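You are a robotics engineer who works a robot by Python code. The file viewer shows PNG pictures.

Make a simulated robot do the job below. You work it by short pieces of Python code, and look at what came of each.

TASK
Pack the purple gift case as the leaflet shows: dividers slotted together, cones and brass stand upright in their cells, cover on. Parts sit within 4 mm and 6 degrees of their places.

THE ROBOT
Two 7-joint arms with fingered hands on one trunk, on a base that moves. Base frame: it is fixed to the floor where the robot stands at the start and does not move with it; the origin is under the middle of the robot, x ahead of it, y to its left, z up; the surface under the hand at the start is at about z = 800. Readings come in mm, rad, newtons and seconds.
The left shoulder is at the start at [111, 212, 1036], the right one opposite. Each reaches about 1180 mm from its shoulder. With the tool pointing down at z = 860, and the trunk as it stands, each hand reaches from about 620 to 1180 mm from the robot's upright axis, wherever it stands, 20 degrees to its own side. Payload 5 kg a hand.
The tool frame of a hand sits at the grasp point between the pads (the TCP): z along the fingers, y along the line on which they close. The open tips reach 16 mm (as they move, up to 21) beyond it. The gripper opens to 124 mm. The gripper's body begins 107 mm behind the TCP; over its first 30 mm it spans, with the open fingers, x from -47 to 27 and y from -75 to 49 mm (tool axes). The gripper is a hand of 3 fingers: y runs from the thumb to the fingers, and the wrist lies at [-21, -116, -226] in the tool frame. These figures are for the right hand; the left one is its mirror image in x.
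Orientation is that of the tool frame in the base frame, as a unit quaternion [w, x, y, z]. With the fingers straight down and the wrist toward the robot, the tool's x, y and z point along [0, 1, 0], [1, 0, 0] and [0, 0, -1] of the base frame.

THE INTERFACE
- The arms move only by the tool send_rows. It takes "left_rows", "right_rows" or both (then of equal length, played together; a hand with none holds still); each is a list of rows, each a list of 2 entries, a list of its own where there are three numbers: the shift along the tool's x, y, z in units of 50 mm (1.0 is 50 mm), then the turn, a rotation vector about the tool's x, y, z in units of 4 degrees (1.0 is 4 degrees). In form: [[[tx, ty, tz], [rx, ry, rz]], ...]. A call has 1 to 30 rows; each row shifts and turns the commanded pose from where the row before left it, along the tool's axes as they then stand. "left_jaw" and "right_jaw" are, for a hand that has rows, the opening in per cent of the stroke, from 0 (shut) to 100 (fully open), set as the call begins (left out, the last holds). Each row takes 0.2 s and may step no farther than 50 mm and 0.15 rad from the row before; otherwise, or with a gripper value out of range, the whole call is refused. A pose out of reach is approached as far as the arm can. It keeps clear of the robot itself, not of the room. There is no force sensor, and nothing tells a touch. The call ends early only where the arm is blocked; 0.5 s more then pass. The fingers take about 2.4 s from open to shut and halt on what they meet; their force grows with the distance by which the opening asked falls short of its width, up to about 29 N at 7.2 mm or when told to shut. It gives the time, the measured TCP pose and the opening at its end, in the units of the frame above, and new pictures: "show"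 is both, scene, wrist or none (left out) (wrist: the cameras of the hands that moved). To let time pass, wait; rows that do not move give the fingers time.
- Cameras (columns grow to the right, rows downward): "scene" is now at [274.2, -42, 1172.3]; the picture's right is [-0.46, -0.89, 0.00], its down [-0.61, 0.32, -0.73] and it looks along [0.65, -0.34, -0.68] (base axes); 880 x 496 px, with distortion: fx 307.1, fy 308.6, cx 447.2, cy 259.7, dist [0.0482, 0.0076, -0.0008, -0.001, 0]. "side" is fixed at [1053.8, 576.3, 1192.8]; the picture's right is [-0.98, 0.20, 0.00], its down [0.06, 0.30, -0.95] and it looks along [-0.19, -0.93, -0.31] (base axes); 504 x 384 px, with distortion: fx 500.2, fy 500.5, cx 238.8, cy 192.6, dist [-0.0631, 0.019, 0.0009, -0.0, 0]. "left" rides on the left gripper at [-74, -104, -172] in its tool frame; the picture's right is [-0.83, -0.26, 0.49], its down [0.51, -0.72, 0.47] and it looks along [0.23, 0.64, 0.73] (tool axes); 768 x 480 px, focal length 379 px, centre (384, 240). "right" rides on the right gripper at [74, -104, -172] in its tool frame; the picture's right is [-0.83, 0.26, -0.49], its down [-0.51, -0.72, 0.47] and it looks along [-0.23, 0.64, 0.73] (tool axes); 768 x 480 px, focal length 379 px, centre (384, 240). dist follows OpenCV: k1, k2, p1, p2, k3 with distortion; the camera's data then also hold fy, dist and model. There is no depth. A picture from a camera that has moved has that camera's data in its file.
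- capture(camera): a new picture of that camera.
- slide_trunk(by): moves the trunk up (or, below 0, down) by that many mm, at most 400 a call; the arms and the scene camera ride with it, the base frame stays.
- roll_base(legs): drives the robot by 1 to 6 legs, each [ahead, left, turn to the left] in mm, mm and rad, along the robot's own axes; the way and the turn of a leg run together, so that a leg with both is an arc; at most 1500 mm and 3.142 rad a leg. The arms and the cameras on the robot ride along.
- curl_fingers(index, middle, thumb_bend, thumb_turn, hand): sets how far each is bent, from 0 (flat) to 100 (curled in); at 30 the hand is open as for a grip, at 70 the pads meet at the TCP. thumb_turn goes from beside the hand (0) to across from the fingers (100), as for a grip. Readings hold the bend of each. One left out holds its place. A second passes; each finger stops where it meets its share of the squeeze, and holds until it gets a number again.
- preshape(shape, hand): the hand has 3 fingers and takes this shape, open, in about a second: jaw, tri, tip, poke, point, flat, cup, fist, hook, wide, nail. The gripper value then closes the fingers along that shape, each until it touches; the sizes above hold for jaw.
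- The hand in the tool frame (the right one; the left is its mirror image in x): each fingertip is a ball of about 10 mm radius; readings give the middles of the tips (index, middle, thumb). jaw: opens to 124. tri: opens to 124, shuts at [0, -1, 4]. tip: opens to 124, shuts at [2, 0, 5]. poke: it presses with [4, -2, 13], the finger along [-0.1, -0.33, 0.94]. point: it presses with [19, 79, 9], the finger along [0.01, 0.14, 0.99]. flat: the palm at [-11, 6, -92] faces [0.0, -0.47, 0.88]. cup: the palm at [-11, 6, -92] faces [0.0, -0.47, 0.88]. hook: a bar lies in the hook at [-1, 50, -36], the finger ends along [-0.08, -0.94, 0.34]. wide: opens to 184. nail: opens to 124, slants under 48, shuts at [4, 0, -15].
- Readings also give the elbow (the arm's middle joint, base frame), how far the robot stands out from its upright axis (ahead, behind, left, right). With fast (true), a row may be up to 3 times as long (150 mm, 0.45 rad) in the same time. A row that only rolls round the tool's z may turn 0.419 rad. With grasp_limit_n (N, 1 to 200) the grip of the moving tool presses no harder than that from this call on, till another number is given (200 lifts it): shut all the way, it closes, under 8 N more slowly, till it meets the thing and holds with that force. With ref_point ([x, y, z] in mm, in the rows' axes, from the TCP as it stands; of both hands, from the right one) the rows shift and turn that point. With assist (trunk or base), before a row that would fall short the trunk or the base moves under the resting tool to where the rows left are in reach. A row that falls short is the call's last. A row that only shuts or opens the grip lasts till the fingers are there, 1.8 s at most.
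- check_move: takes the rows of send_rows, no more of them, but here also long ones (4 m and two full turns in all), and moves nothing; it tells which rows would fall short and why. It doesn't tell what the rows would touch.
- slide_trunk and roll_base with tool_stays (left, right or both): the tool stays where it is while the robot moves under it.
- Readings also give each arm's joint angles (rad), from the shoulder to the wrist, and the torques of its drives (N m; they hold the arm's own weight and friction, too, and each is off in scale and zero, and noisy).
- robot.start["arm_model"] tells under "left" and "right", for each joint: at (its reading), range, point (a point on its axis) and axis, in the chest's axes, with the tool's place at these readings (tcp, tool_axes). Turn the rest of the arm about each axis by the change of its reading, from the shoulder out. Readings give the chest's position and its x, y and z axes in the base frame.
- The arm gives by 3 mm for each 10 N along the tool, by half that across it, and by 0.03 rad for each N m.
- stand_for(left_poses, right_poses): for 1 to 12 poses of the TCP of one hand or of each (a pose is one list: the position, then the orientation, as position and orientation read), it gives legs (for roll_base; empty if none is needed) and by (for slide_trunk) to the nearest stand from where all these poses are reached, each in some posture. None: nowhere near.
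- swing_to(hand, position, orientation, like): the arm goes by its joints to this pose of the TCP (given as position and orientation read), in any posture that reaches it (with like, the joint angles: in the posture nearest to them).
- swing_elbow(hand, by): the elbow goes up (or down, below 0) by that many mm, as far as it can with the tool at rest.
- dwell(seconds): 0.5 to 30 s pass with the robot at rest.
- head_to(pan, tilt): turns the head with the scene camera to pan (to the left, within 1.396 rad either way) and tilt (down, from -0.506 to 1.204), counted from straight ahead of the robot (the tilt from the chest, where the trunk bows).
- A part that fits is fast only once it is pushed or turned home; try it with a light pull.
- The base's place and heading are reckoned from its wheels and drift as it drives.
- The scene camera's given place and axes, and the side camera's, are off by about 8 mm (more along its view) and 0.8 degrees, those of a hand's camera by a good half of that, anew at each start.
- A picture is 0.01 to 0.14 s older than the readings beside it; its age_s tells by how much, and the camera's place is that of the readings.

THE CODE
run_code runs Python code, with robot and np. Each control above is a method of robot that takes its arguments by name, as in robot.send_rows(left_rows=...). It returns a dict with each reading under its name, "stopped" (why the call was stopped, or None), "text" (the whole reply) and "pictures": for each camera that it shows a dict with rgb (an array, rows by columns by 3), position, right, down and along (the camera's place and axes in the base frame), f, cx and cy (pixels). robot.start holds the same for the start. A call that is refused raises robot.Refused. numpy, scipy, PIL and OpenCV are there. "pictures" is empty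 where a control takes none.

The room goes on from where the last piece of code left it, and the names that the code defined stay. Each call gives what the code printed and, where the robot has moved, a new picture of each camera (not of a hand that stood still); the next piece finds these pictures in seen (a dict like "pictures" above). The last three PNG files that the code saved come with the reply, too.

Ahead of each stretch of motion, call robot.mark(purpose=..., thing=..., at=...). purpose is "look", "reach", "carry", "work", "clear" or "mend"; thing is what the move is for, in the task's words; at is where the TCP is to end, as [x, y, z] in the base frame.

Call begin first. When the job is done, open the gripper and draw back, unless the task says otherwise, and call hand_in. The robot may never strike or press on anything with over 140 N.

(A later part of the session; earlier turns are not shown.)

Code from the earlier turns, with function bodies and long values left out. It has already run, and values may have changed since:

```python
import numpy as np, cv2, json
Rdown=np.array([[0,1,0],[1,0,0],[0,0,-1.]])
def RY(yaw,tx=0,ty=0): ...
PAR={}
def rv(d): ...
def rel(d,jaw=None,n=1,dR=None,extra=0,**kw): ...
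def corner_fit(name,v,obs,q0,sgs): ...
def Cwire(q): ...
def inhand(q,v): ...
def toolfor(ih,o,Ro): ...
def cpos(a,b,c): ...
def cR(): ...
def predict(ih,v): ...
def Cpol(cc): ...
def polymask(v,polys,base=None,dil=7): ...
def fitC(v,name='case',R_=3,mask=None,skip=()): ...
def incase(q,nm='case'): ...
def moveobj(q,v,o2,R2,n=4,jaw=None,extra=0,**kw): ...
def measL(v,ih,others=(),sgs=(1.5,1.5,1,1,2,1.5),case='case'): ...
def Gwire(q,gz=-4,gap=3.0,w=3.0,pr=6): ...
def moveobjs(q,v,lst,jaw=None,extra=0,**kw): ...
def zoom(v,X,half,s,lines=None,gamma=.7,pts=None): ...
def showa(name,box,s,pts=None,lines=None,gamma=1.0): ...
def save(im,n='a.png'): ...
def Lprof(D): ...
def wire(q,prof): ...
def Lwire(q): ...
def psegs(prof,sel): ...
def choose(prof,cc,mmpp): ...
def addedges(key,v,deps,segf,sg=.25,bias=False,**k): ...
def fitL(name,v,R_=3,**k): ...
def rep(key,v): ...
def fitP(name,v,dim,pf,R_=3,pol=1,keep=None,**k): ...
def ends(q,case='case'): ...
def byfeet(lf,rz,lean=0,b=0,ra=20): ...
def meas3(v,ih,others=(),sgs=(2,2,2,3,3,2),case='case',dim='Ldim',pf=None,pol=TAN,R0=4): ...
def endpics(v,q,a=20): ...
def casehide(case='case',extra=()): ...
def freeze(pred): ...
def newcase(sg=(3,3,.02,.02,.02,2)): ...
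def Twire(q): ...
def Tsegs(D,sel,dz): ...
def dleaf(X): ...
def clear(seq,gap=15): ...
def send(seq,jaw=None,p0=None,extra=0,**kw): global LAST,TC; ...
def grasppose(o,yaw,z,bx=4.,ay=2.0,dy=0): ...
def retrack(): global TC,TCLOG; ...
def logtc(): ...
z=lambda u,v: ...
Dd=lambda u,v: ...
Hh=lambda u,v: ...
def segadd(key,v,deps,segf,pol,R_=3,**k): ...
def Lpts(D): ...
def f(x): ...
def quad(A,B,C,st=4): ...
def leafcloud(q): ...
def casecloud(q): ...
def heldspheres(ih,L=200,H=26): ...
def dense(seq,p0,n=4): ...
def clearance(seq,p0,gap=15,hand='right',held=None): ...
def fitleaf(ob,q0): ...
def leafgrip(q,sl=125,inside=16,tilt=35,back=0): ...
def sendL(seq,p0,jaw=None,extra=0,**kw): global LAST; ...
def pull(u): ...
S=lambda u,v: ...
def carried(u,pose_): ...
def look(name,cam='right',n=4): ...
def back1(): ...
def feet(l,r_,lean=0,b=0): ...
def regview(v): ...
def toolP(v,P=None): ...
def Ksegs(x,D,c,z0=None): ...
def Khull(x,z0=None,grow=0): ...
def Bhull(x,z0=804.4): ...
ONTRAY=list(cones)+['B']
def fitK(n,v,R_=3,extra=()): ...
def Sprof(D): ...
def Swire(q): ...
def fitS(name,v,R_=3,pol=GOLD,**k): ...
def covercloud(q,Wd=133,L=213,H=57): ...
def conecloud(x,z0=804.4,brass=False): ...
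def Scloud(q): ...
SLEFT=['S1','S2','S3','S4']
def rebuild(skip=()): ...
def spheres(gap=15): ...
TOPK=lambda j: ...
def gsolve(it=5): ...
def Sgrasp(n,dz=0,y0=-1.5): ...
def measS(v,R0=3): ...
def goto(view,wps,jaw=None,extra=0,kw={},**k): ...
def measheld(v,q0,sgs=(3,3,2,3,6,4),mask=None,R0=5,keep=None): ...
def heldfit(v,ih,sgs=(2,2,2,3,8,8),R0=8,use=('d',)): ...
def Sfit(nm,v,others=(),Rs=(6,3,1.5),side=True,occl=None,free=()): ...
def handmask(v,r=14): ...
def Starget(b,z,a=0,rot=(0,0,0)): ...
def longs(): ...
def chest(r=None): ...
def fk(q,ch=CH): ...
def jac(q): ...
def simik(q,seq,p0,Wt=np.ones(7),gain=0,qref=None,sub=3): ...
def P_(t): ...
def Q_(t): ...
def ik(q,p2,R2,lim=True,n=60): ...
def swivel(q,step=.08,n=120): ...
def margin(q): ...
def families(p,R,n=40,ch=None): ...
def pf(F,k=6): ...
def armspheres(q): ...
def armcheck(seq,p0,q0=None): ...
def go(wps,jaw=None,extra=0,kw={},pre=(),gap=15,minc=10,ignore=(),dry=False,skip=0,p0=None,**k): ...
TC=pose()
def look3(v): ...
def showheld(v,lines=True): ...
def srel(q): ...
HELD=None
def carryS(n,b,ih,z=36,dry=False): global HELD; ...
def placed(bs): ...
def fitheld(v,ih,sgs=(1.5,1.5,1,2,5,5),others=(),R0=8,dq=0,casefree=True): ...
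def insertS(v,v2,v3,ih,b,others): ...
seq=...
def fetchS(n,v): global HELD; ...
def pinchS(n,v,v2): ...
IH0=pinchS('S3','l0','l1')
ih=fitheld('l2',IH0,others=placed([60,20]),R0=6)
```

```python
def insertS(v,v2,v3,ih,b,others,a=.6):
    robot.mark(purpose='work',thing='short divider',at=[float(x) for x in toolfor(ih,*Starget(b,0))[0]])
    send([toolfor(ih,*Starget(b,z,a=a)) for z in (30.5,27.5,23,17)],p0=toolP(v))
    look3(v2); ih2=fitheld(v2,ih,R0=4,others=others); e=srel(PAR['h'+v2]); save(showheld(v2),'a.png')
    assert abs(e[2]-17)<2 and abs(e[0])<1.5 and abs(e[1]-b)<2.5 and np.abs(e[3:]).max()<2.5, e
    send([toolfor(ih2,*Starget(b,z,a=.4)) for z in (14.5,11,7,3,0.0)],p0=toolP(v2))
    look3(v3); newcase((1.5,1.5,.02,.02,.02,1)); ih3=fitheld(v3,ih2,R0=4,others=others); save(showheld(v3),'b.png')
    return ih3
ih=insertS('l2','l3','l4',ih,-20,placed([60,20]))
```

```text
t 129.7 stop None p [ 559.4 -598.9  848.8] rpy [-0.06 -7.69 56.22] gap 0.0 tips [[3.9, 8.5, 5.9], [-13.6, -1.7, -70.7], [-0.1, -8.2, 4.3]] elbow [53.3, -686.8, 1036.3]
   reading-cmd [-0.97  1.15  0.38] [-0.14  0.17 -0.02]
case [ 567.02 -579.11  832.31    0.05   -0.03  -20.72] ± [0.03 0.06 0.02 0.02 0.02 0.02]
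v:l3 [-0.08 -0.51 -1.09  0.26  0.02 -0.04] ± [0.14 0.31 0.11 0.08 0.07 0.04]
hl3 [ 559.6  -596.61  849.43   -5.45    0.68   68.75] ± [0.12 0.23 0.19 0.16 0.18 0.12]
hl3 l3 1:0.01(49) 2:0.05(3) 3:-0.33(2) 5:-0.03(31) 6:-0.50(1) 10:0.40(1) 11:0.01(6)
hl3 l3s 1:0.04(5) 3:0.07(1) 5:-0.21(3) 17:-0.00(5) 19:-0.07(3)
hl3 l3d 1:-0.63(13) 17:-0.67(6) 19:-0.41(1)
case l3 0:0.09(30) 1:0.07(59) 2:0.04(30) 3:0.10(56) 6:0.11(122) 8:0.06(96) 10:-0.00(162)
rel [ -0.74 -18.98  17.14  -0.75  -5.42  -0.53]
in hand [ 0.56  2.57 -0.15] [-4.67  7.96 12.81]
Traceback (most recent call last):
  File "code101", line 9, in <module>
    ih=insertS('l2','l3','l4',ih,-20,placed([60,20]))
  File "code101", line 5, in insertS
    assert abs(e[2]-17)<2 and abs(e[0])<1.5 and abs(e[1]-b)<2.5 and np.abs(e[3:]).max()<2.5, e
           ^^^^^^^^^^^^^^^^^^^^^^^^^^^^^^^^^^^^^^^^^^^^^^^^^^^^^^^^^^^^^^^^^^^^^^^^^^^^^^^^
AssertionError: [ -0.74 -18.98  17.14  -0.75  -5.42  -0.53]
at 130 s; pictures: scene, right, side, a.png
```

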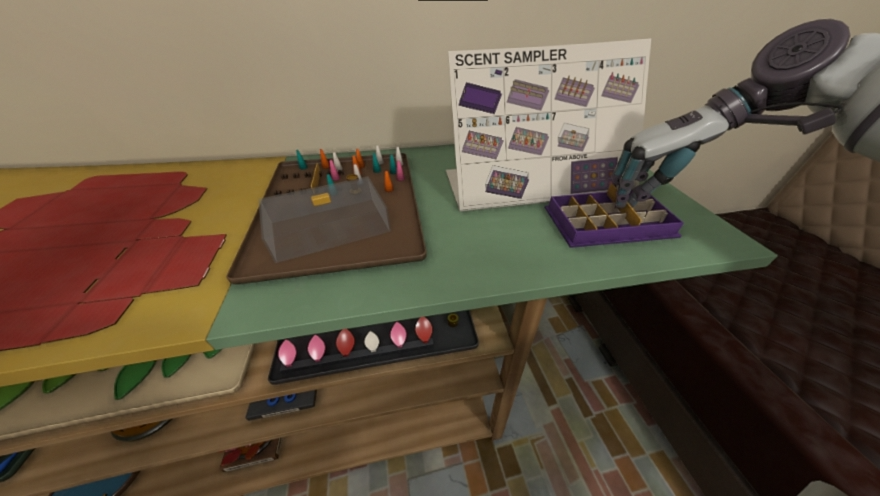

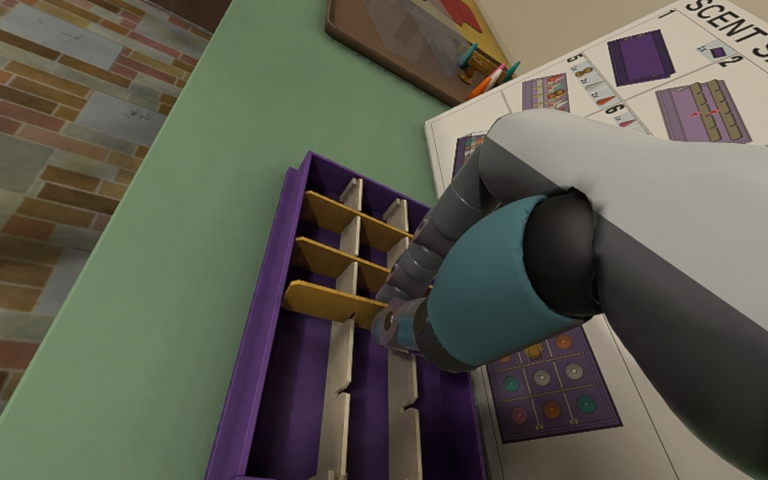

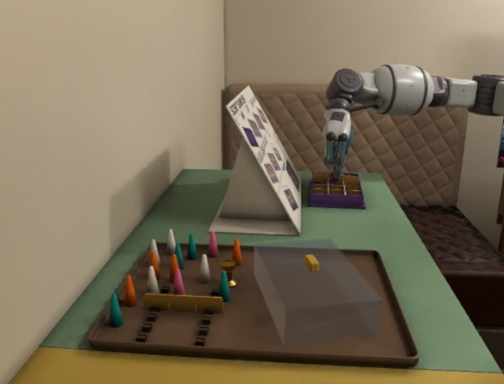

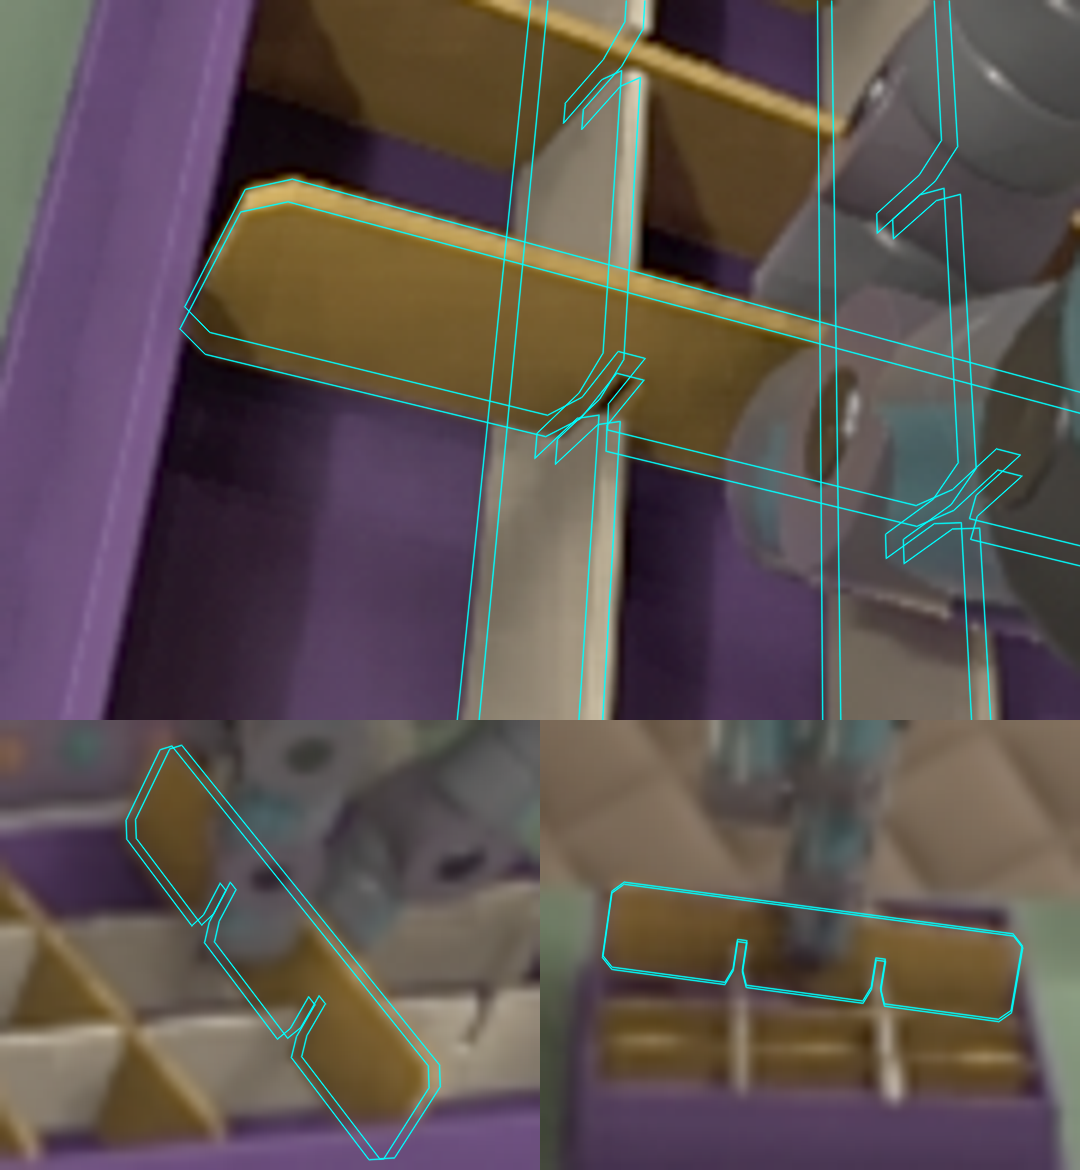

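```python
ihn=inhand(PAR['hl2'],'l2')
print(srel(predict(ihn,'l3')))
robot.mark(purpose='mend',thing='short divider',at=[float(x) for x in toolfor(ihn,*Starget(-20,15))[0]])
seq=[toolfor(ihn,*Starget(-20,z,a=a,rot=(0,ry,0))) for z,a,ry in ((17.5,-1.3,1),(16,-1.0,1),(14.5,0.0,0))]
send(seq,p0=toolP('l3'))
look3('l4'); ih=fitheld('l4',ihn,R0=6,others=placed([60,20])); save(showheld('l4'),'a.png')
```

```text
[ -0.14 -19.24  17.37  -0.19   0.03  -0.21]
t 130.7 stop None p [ 558.4 -600.2  845.1] rpy [-0.   -8.27 56.18] gap 0.0 tips [[3.9, 8.5, 5.9], [-13.6, -1.7, -70.7], [-0.1, -8.2, 4.3]] elbow [57.4, -689.1, 1031.7]
   reading-cmd [-1.85  0.62 -0.44] [ 0.21 -0.01 -0.27]
case [ 567.01 -579.12  832.31    0.05   -0.03  -20.71] ± [0.02 0.05 0.02 0.02 0.02 0.01]
v:l4 [ 0.6   0.38 -0.01 -0.04  0.14 -0.02] ± [0.05 0.07 0.09 0.03 0.07 0.03]
hl4 [ 560.15 -597.21  845.69    0.26   -0.19   69.01] ± [0.11 0.12 0.14 0.16 0.18 0.13]
hl4 l4 1:-0.01(42) 2:0.12(3) 3:-0.10(3) 5:-0.02(32) 10:0.93(1) 11:-0.04(5)
hl4 l4s 1:0.06(8) 3:-0.02(2) 5:-0.19(3) 17:-0.44(2) 19:-0.28(2)
hl4 l4d 1:-0.42(18)
case l4 0:0.05(31) 1:0.08(60) 2:0.02(29) 3:0.12(58) 6:0.13(115) 8:0.04(98) 9:-0.03(6) 10:-0.13(164)
rel [ -0.02 -19.34  13.4    0.14   0.29  -0.28]
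in hand [ 0.05  2.45 -0.14] [ 1.09  7.93 12.73]
at 131 s; pictures: scene, right, side, a.png
```

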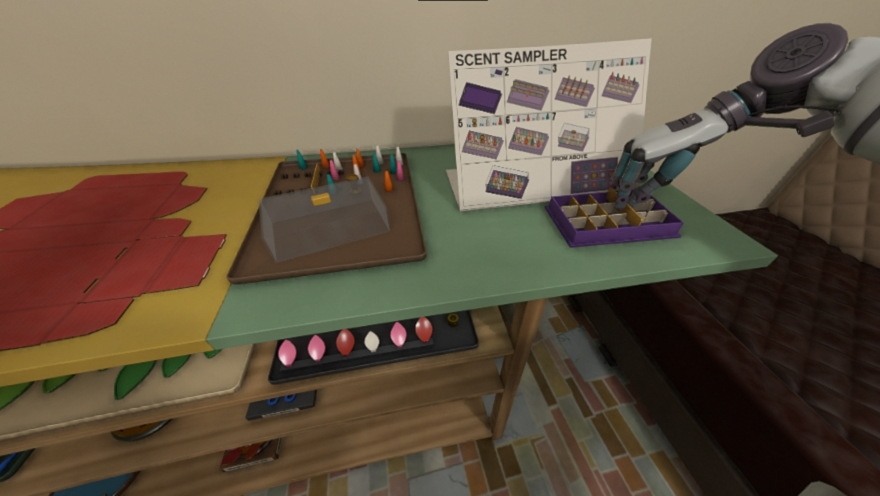

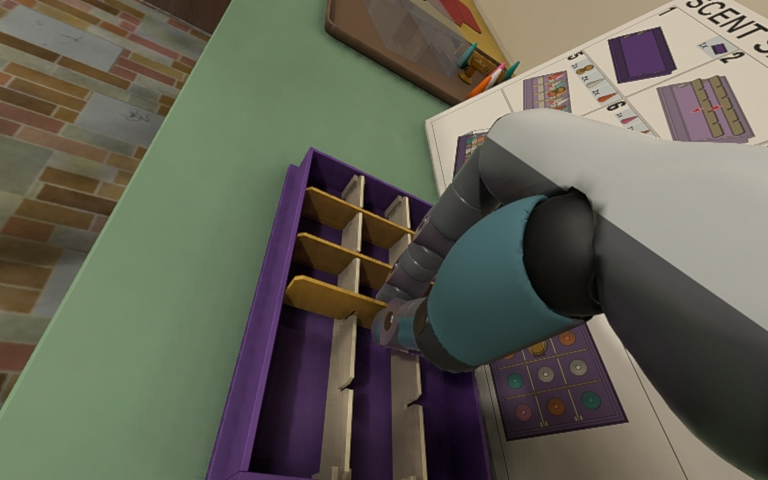

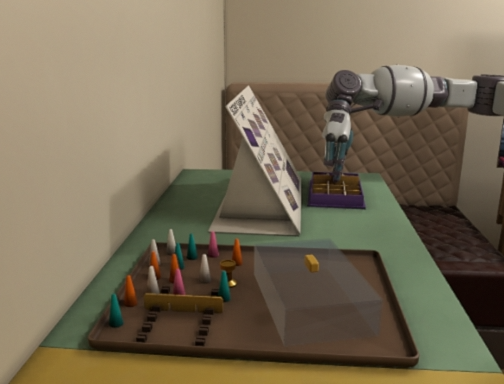

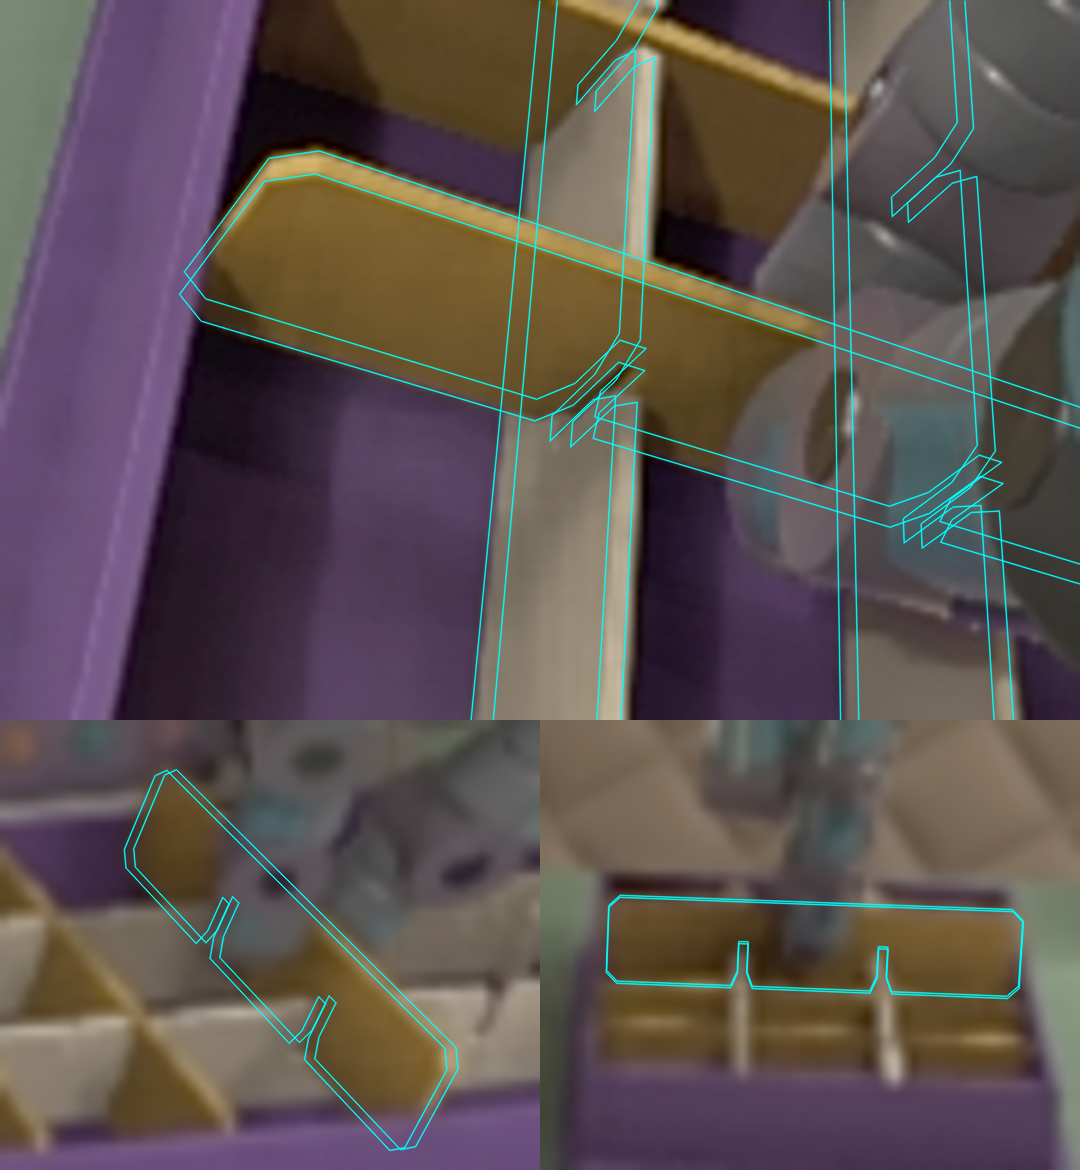

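```python
robot.mark(purpose='work',thing='short divider',at=[float(x) for x in toolfor(ih,*Starget(-20,0))[0]])
send([toolfor(ih,*Starget(-20,z,a=.3)) for z in (11,7,3,0)],p0=toolP('l4'))
look3('l5'); newcase((1.5,1.5,.02,.02,.02,1)); ih=fitheld('l5',ih,R0=4,others=placed([60,20])); save(showheld('l5'),'a.png')
```

```text
t 131.8 stop None p [ 560.  -600.4  830.2] rpy [ 0.04 -7.77 56.8 ] gap 0.0 tips [[3.9, 8.5, 5.9], [-13.6, -1.7, -70.7], [-0.1, -8.2, 4.3]] elbow [58.0, -687.8, 1034.1]
   reading-cmd [-0.37  1.18 -1.94] [0.05 0.53 0.07]
case [ 567.53 -578.93  832.31    0.06   -0.04  -20.69] ± [0.44 0.45 0.02 0.02 0.02 0.1 ]
v:l5 [-0.29  0.44  0.62  0.43 -0.08  0.15] ± [0.44 0.45 0.08 0.03 0.06 0.1 ]
hl5 [ 560.03 -599.34  832.69   -0.36   -0.43   69.32] ± [0.47 0.47 0.15 0.19 0.19 0.18]
hl5 l5 1:0.02(46) 2:-0.04(1) 5:-0.03(31) 6:-0.11(1)
hl5 l5s 1:0.09(8) 19:0.07(3)
hl5 l5d 1:-0.11(13)
case l5 0:0.01(32) 1:0.05(61) 2:-0.11(30) 3:0.08(60) 6:0.07(103) 7:-0.09(5) 8:0.07(91) 9:-0.33(2) 10:0.04(167)
rel [  0.19 -21.74   0.4    0.38  -0.32   0.01]
in hand [0.08 2.79 0.38] [ 0.52  7.63 12.45]
at 132 s; pictures: scene, right, side, a.png
```

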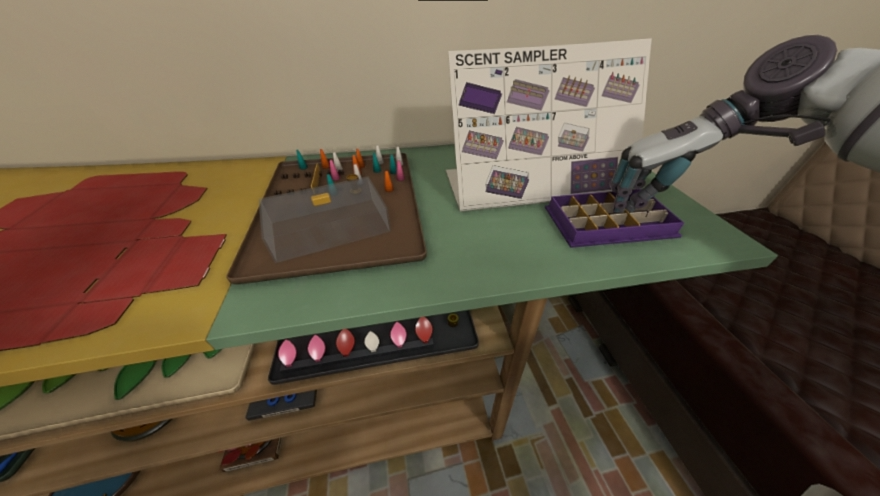

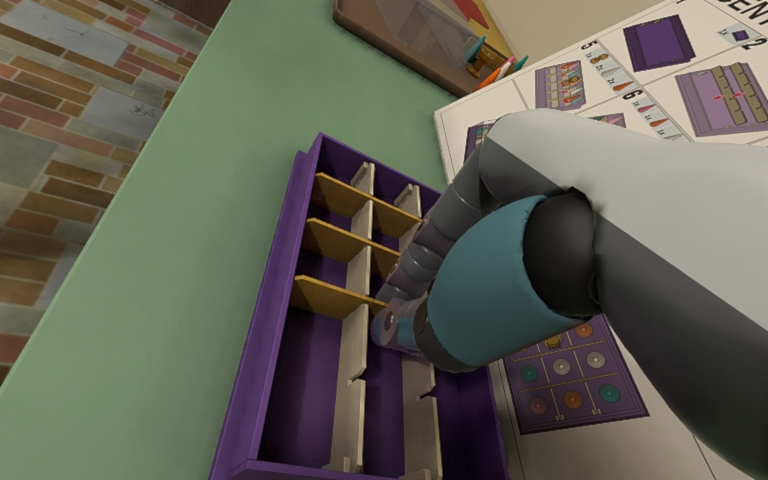

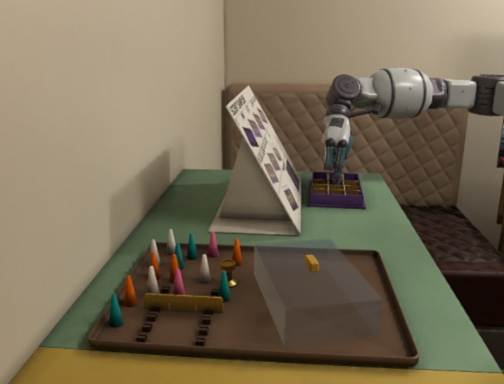

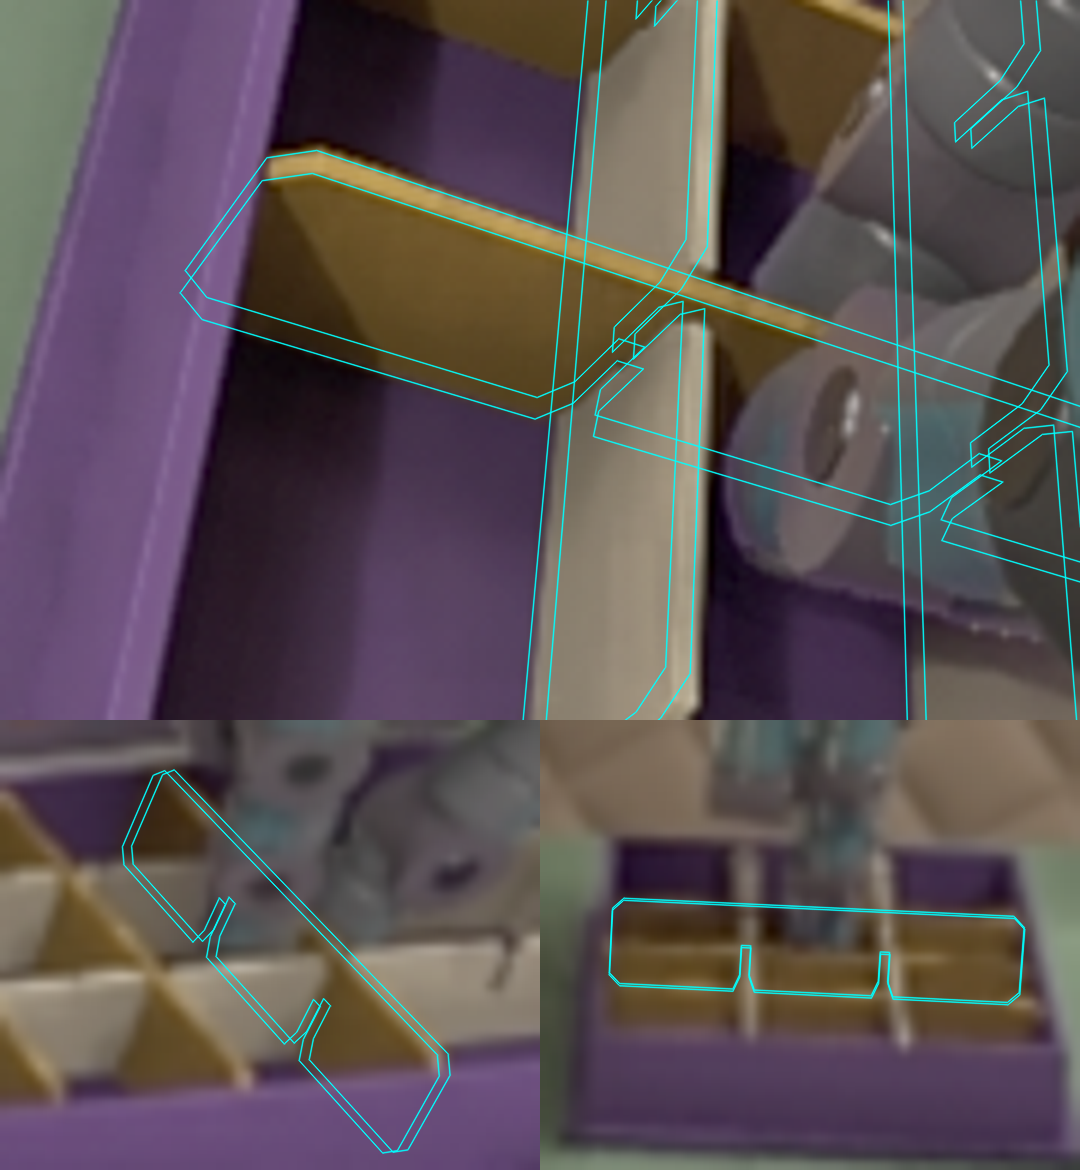

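```python
print(PAR['S4'],PAR['kP1'],PAR['kT4'])
def Sgrasp(n,dz=0,y0=-1.0,dy=0):
    if n=='S4': dy=-12
    R=RY(PAR[n][5]+dy); p=PAR[n][:3]-R[:,0]*1.5-R[:,1]*y0; p[2]=np.mean([PAR[k][2] for k in ('S1','S2','S3','S4')])-.3+dz; return p,R
HELD=None; rebuild(skip=('S4',))
hp=Sgrasp('S4',15); gp=Sgrasp('S4',0)
print(clearance([gp],hp,gap=10)); print(armcheck([gp],hp,q0=[2.257,0.262,-1.475,0.644,2.011,-1.237,-0.951]) if 0 else '')
up=(TC[0]+[0,0,45],TC[1])
wps=[up,(np.array([615,-350,925.]),RY(58)),(np.array([790,-150,935.]),RY(60)),(hp[0]+[-10,0,62],hp[1]),hp,gp]
seq,qq=go(wps,dry=True,skip=2,gap=10)
```

```text
[1008.55  -79.71  831.13    0.01    0.74   72.51] [1010.87 -124.29] [ 943.2  -103.15]
{'leaflet': array([142]), 'case': array([432]), 'cover': array([93]), 'cones': array([8]), 'wall': array([109])}

rows 23 {'leaflet': 96, 'case': 48, 'cover': 47, 'cones': 8, 'wall': 109} 
 arm {'near': 'leaflet', 'clear': 40, 'margin': 0.47, 'err': 0.0, 'dq': 0.19, 'elbow_z': 1031, 'q': array([ 2.23,  0.4 , -1.47,  0.89,  1.87, -1.1 , -0.65])}
at 132 s; pictures: none, as the robot has not moved
```

```python
wps=wps[:-1]
robot.mark(purpose='clear',thing='short divider',at=[float(x) for x in up[0]])
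send([TC],jaw=7)
robot.mark(purpose='reach',thing='short divider',at=[float(x) for x in gp[0]])
go(wps,skip=2,minc=5,gap=10); logtc()
measS('m0')
save(showa('m0',(170,200,520,480),3.5,lines=[w for n_ in SLEFT for w in Swire(PAR[n_])]+[l for k in ONTRAY if k!='B' for l in Khull(PAR['k'+k])],gamma=.7),'a.png')
```

```text
t 133.3 stop None p [ 560.1 -600.3  830.5] rpy [-0.07 -7.8  56.8 ] gap 10.5 tips [[3.3, 13.9, 5.4], [-12.1, -3.0, -58.3], [0.3, -15.0, 3.1]] elbow [58.0, -687.8, 1034.1]
   reading-cmd [-0.27  1.28 -1.64] [0.02 0.42 0.07]
rows 23 {'leaflet': 96, 'case': 47, 'cover': 47, 'cones': 10, 'wall': 109} 
 arm {'near': 'leaflet', 'clear': 45, 'margin': 0.47, 'err': 0.0, 'dq': 0.18, 'elbow_z': 1032, 'q': array([ 2.24,  0.4 , -1.47,  0.89,  1.88, -1.11, -0.65])}
t 138.4 stop None p [1012.1  -78.3  845.4] rpy [ 0.   0.  60.2] gap 10.5 tips [[3.3, 13.9, 5.4], [-13.5, -5.6, -57.0], [0.3, -15.0, 3.1]] elbow [566.7, -360.2, 1041.3]
   reading-cmd [ 1.75  1.28 -0.33] [-0.   -0.   -0.31]
   q [2.248, 0.394, -1.471, 0.88, 1.878, -1.114, -0.642]
v:m0 [-0.31 -0.64  0.9   0.34 -0.   -0.06] ± [0.04 0.03 0.09 0.06 0.05 0.02]
S4 m0 1:-0.37(54) 2:-0.63(2) 3:-0.31(10)
in tool [array([ 1.87, -1.16, 15.43])] rpy [ 0.07 -0.04 60.26]
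at 138 s; pictures: scene, right, side, a.png
```

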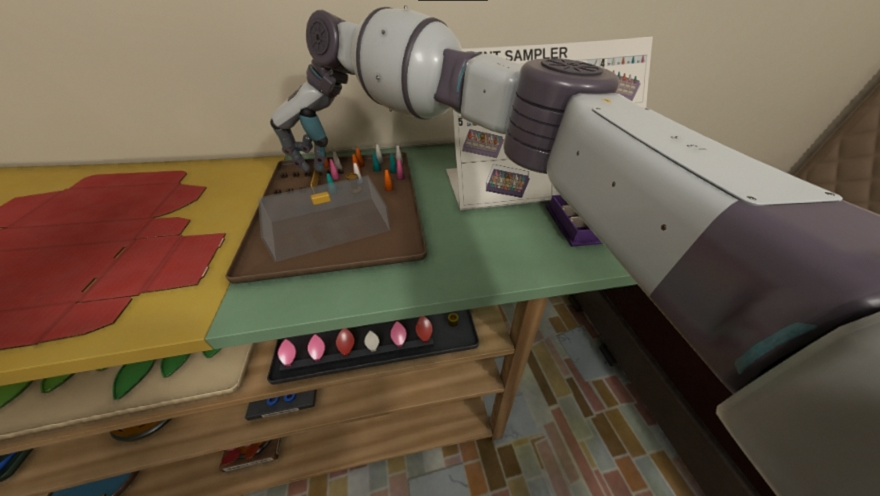

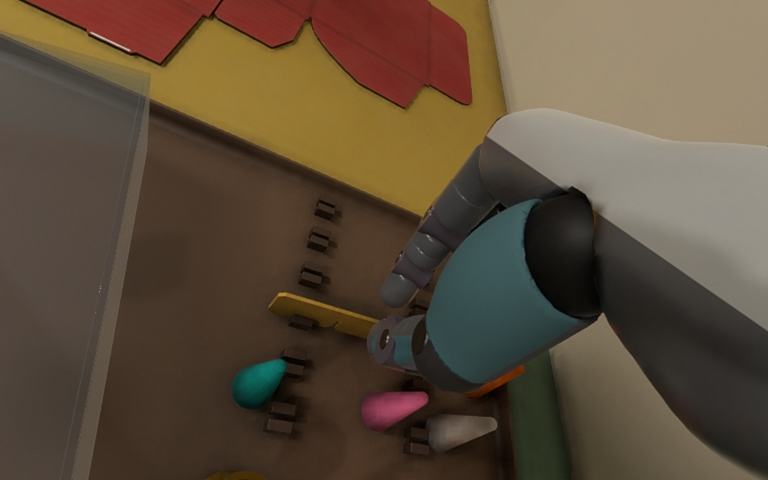

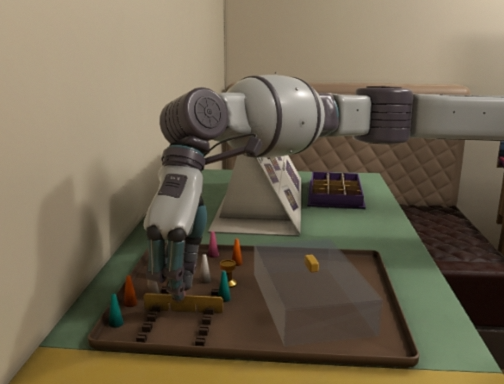

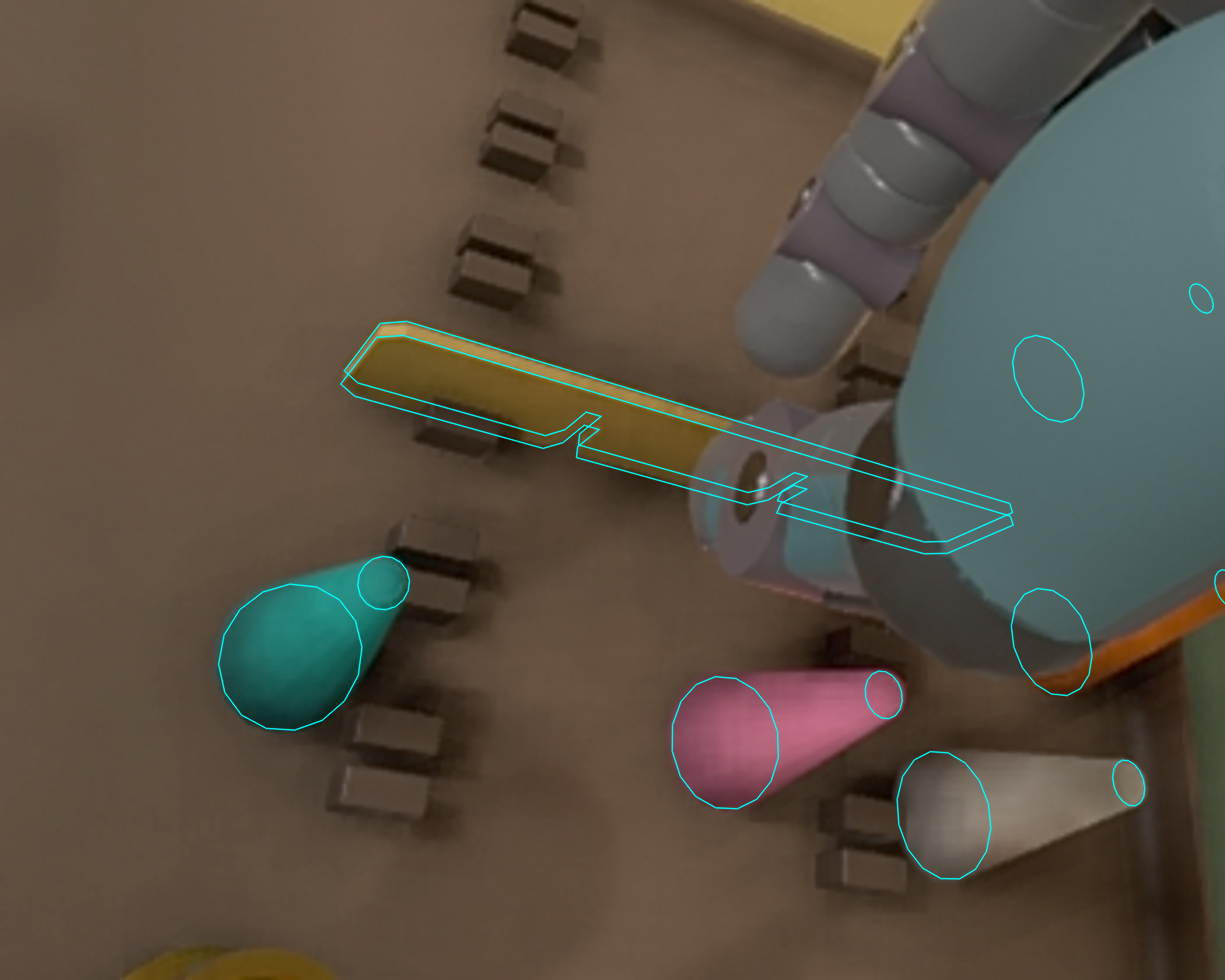

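```python
IH0=pinchS('S4','m0','m1'); IH0=(IH0[0]+[0,1,0],IH0[1])
r=carryS('S4',-60,IH0,z=33); logtc()
look3('m2'); ih=fitheld('m2',IH0,others=placed([60,20,-20]),R0=6); save(showheld('m2'),'a.png')
```

```text
t 139.4 stop None p [1010.5  -79.5  831.4] rpy [ 0.05  0.25 60.68] gap 10.5 tips [[3.3, 13.9, 5.4], [-13.5, -5.6, -57.0], [0.3, -15.0, 3.1]] elbow [566.8, -366.3, 1026.7]
   reading-cmd [ 0.28 -0.07  1.58] [-0.12  0.21 -0.08]
t 140.5 stop None p [1010.7  -79.3  831.6] rpy [-0.06  0.22 60.82] gap 0.0 tips [[4.7, 6.8, 3.9], [-13.1, -5.0, -59.1], [0.3, -10.5, 3.3]] elbow [567.9, -364.5, 1033.4]
   reading-cmd [0.48 0.13 1.78] [-0.15  0.1   0.06]
v:m1 [-1.24 -1.65  1.19  0.43 -0.13 -0.08] ± [0.04 0.02 0.08 0.06 0.04 0.02]
S4 m1 1:-0.37(52) 2:-0.54(3) 3:-0.35(11)
in tool [array([ 1.73, -0.1 ,  0.37])] rpy [ 0.04 -0.35 60.73]
rows 27 {'leaflet': 44, 'case': 7, 'cover': 31, 'cones': 22, 'wall': 109} 
 arm {'near': 'leaflet', 'clear': 41, 'margin': 0.4, 'err': 0.0, 'dq': 0.19, 'elbow_z': 1031, 'q': array([ 2.28,  1.77, -1.53,  1.66,  2.28, -1.31, -1.16])}
t 146.4 stop None p [ 546.4 -637.   864.3] rpy [ 0.75 -7.68 56.64] gap 0.0 tips [[4.7, 6.8, 3.9], [-12.3, -3.6, -71.3], [-0.1, -8.9, 2.3]] elbow [55.5, -688.1, 1038.2]
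   reading-cmd [-0.63 -0.25 -0.78] [0.12 0.3  0.11]
   q [2.278, 1.765, -1.52, 1.656, 2.281, -1.316, -1.157]
case [ 567.53 -578.93  832.31    0.06   -0.05  -20.68] ± [0.03 0.04 0.02 0.01 0.02 0.02]
v:m2 [ 0.24  0.59  0.2   0.05  0.04 -0.01] ± [0.06 0.05 0.09 0.03 0.06 0.03]
hm2 [ 545.49 -633.93  864.36    0.13   -0.67   71.76] ± [0.09 0.11 0.12 0.12 0.16 0.1 ]
hm2 m2 1:-0.07(49) 2:0.10(3) 3:0.01(12) 4:0.14(2) 5:-0.08(30) 10:-0.44(1) 11:-0.03(11)
hm2 m2s 1:-0.17(11) 3:-0.07(4) 5:-0.23(7) 11:-0.15(4) 17:0.01(5) 19:-0.08(3)
hm2 m2d 1:-0.34(13) 3:-0.52(2) 5:-0.08(6) 11:-0.04(6) 17:-0.10(6) 19:-0.29(2)
case m2 0:0.08(10) 1:0.10(65) 2:0.10(9) 3:0.11(63) 6:0.15(75) 7:-0.04(104) 8:0.12(61) 9:-0.10(81) 10:-0.04(131) 11:0.06(106)
rel [ -1.16 -59.2   32.12   0.61   0.19   2.45]
in hand [1.74 0.6  0.04] [ 0.38  7.07 14.97]
at 146 s; pictures: scene, right, side, a.png
```

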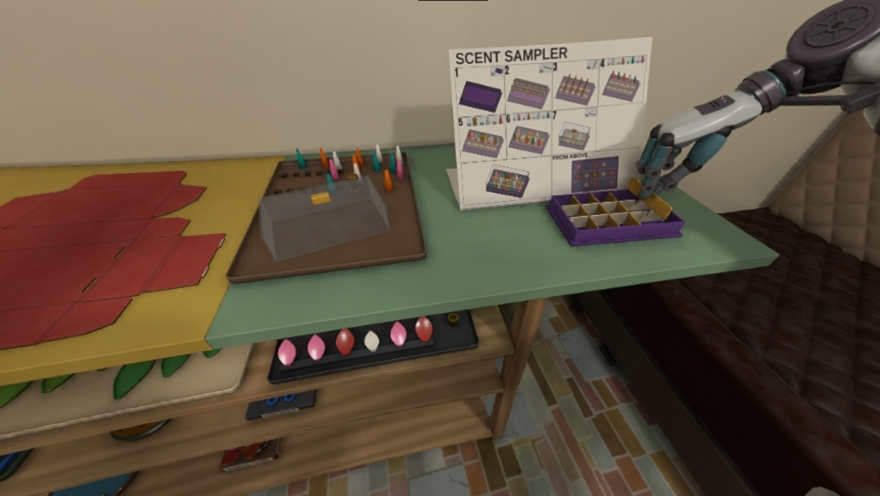

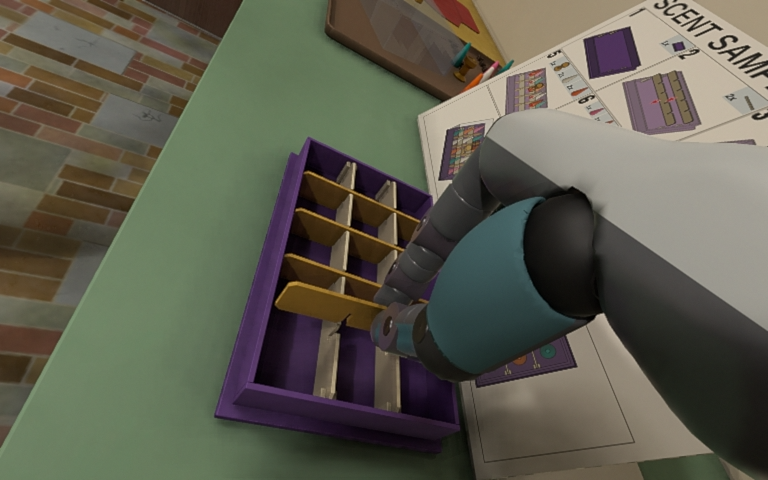

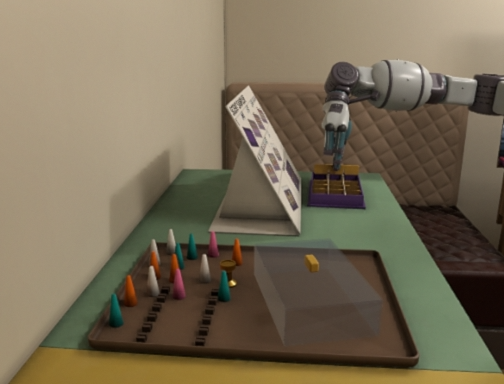

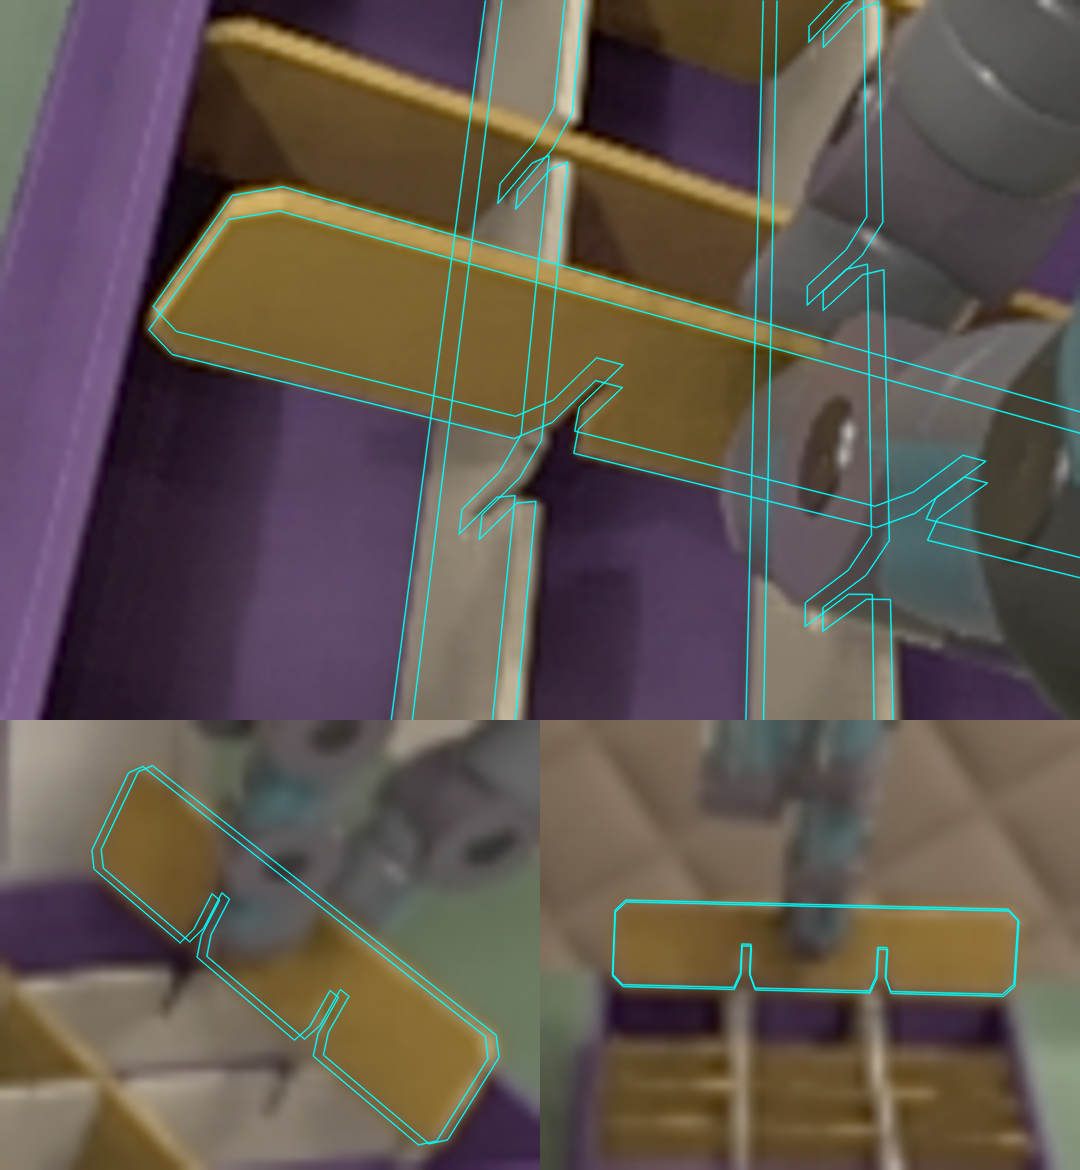

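```python
ihn=ih
ih=insertS('m2','m3','m4',ih,-60,placed([60,20,-20]),a=.1)
```

```text
t 147.6 stop None p [ 545.7 -637.5  849.3] rpy [ 0.29 -7.26 54.27] gap 0.0 tips [[4.7, 6.8, 3.9], [-12.3, -3.6, -71.3], [-0.1, -8.9, 2.3]] elbow [45.1, -684.4, 1035.4]
   reading-cmd [-2.13  0.54 -0.45] [0.11 0.11 0.14]
case [ 567.52 -578.94  832.31    0.06   -0.05  -20.68] ± [0.02 0.02 0.02 0.01 0.02 0.02]
v:m3 [ 0.76  1.23  0.02  0.11 -0.1   0.11] ± [0.06 0.05 0.12 0.03 0.06 0.03]
hm3 [ 545.88 -635.67  849.51   -0.61    0.     69.07] ± [0.1  0.11 0.15 0.17 0.17 0.12]
hm3 m3 1:-0.02(49) 2:0.18(3) 3:0.06(5) 5:-0.04(32) 6:0.77(2) 10:-0.37(1) 11:-0.05(9)
hm3 m3s 1:-0.01(9) 3:-0.05(3) 5:-0.15(5) 17:-0.07(3) 19:0.09(2)
hm3 m3d 1:-0.17(8)
case m3 0:-0.34(13) 1:0.12(67) 2:0.06(13) 3:0.03(64) 6:0.14(74) 7:-1.55(11) 8:0.15(56) 9:-0.28(15) 10:-0.08(135) 11:0.14(9)
rel [ -0.2  -60.7   17.27  -0.07  -0.57  -0.24]
in hand [1.67 0.74 0.22] [ 0.03  7.22 14.79]
t 148.9 stop None p [ 548.  -637.2  833.1] rpy [ 0.84 -7.08 54.24] gap 0.0 tips [[4.7, 6.8, 3.9], [-12.3, -3.6, -71.3], [-0.1, -8.9, 2.3]] elbow [49.9, -687.0, 1035.9]
   reading-cmd [-0.69  0.42  0.63] [ 0.02  0.15 -0.06]
case [ 566.73 -579.96  832.31    0.07   -0.05  -20.62] ± [0.44 0.45 0.02 0.02 0.02 0.11]
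v:m4 [-0.15  0.44  0.01 -0.   -0.09  0.09] ± [0.44 0.45 0.09 0.03 0.05 0.11]
hm4 [ 545.68 -635.2   833.      0.66   -0.53   69.47] ± [0.47 0.47 0.17 0.21 0.17 0.17]
hm4 m4 1:0.02(49) 2:0.07(2) 5:-0.02(31) 6:0.14(1) 11:-0.05(2)
hm4 m4s 1:0.07(7) 19:0.01(3)
hm4 m4d 1:-0.27(13)
case m4 0:-0.20(10) 1:0.13(70) 2:-0.06(8) 3:0.05(66) 6:0.14(70) 7:-0.10(111) 8:0.12(52) 9:-0.11(81) 10:-0.15(139) 11:0.25(114)
rel [ -0.25 -59.12   0.76   0.46   0.71   0.09]
in hand [1.86 0.38 0.01] [ 0.95  6.73 15.12]
at 149 s; pictures: scene, right, side, a.png, b.png
```

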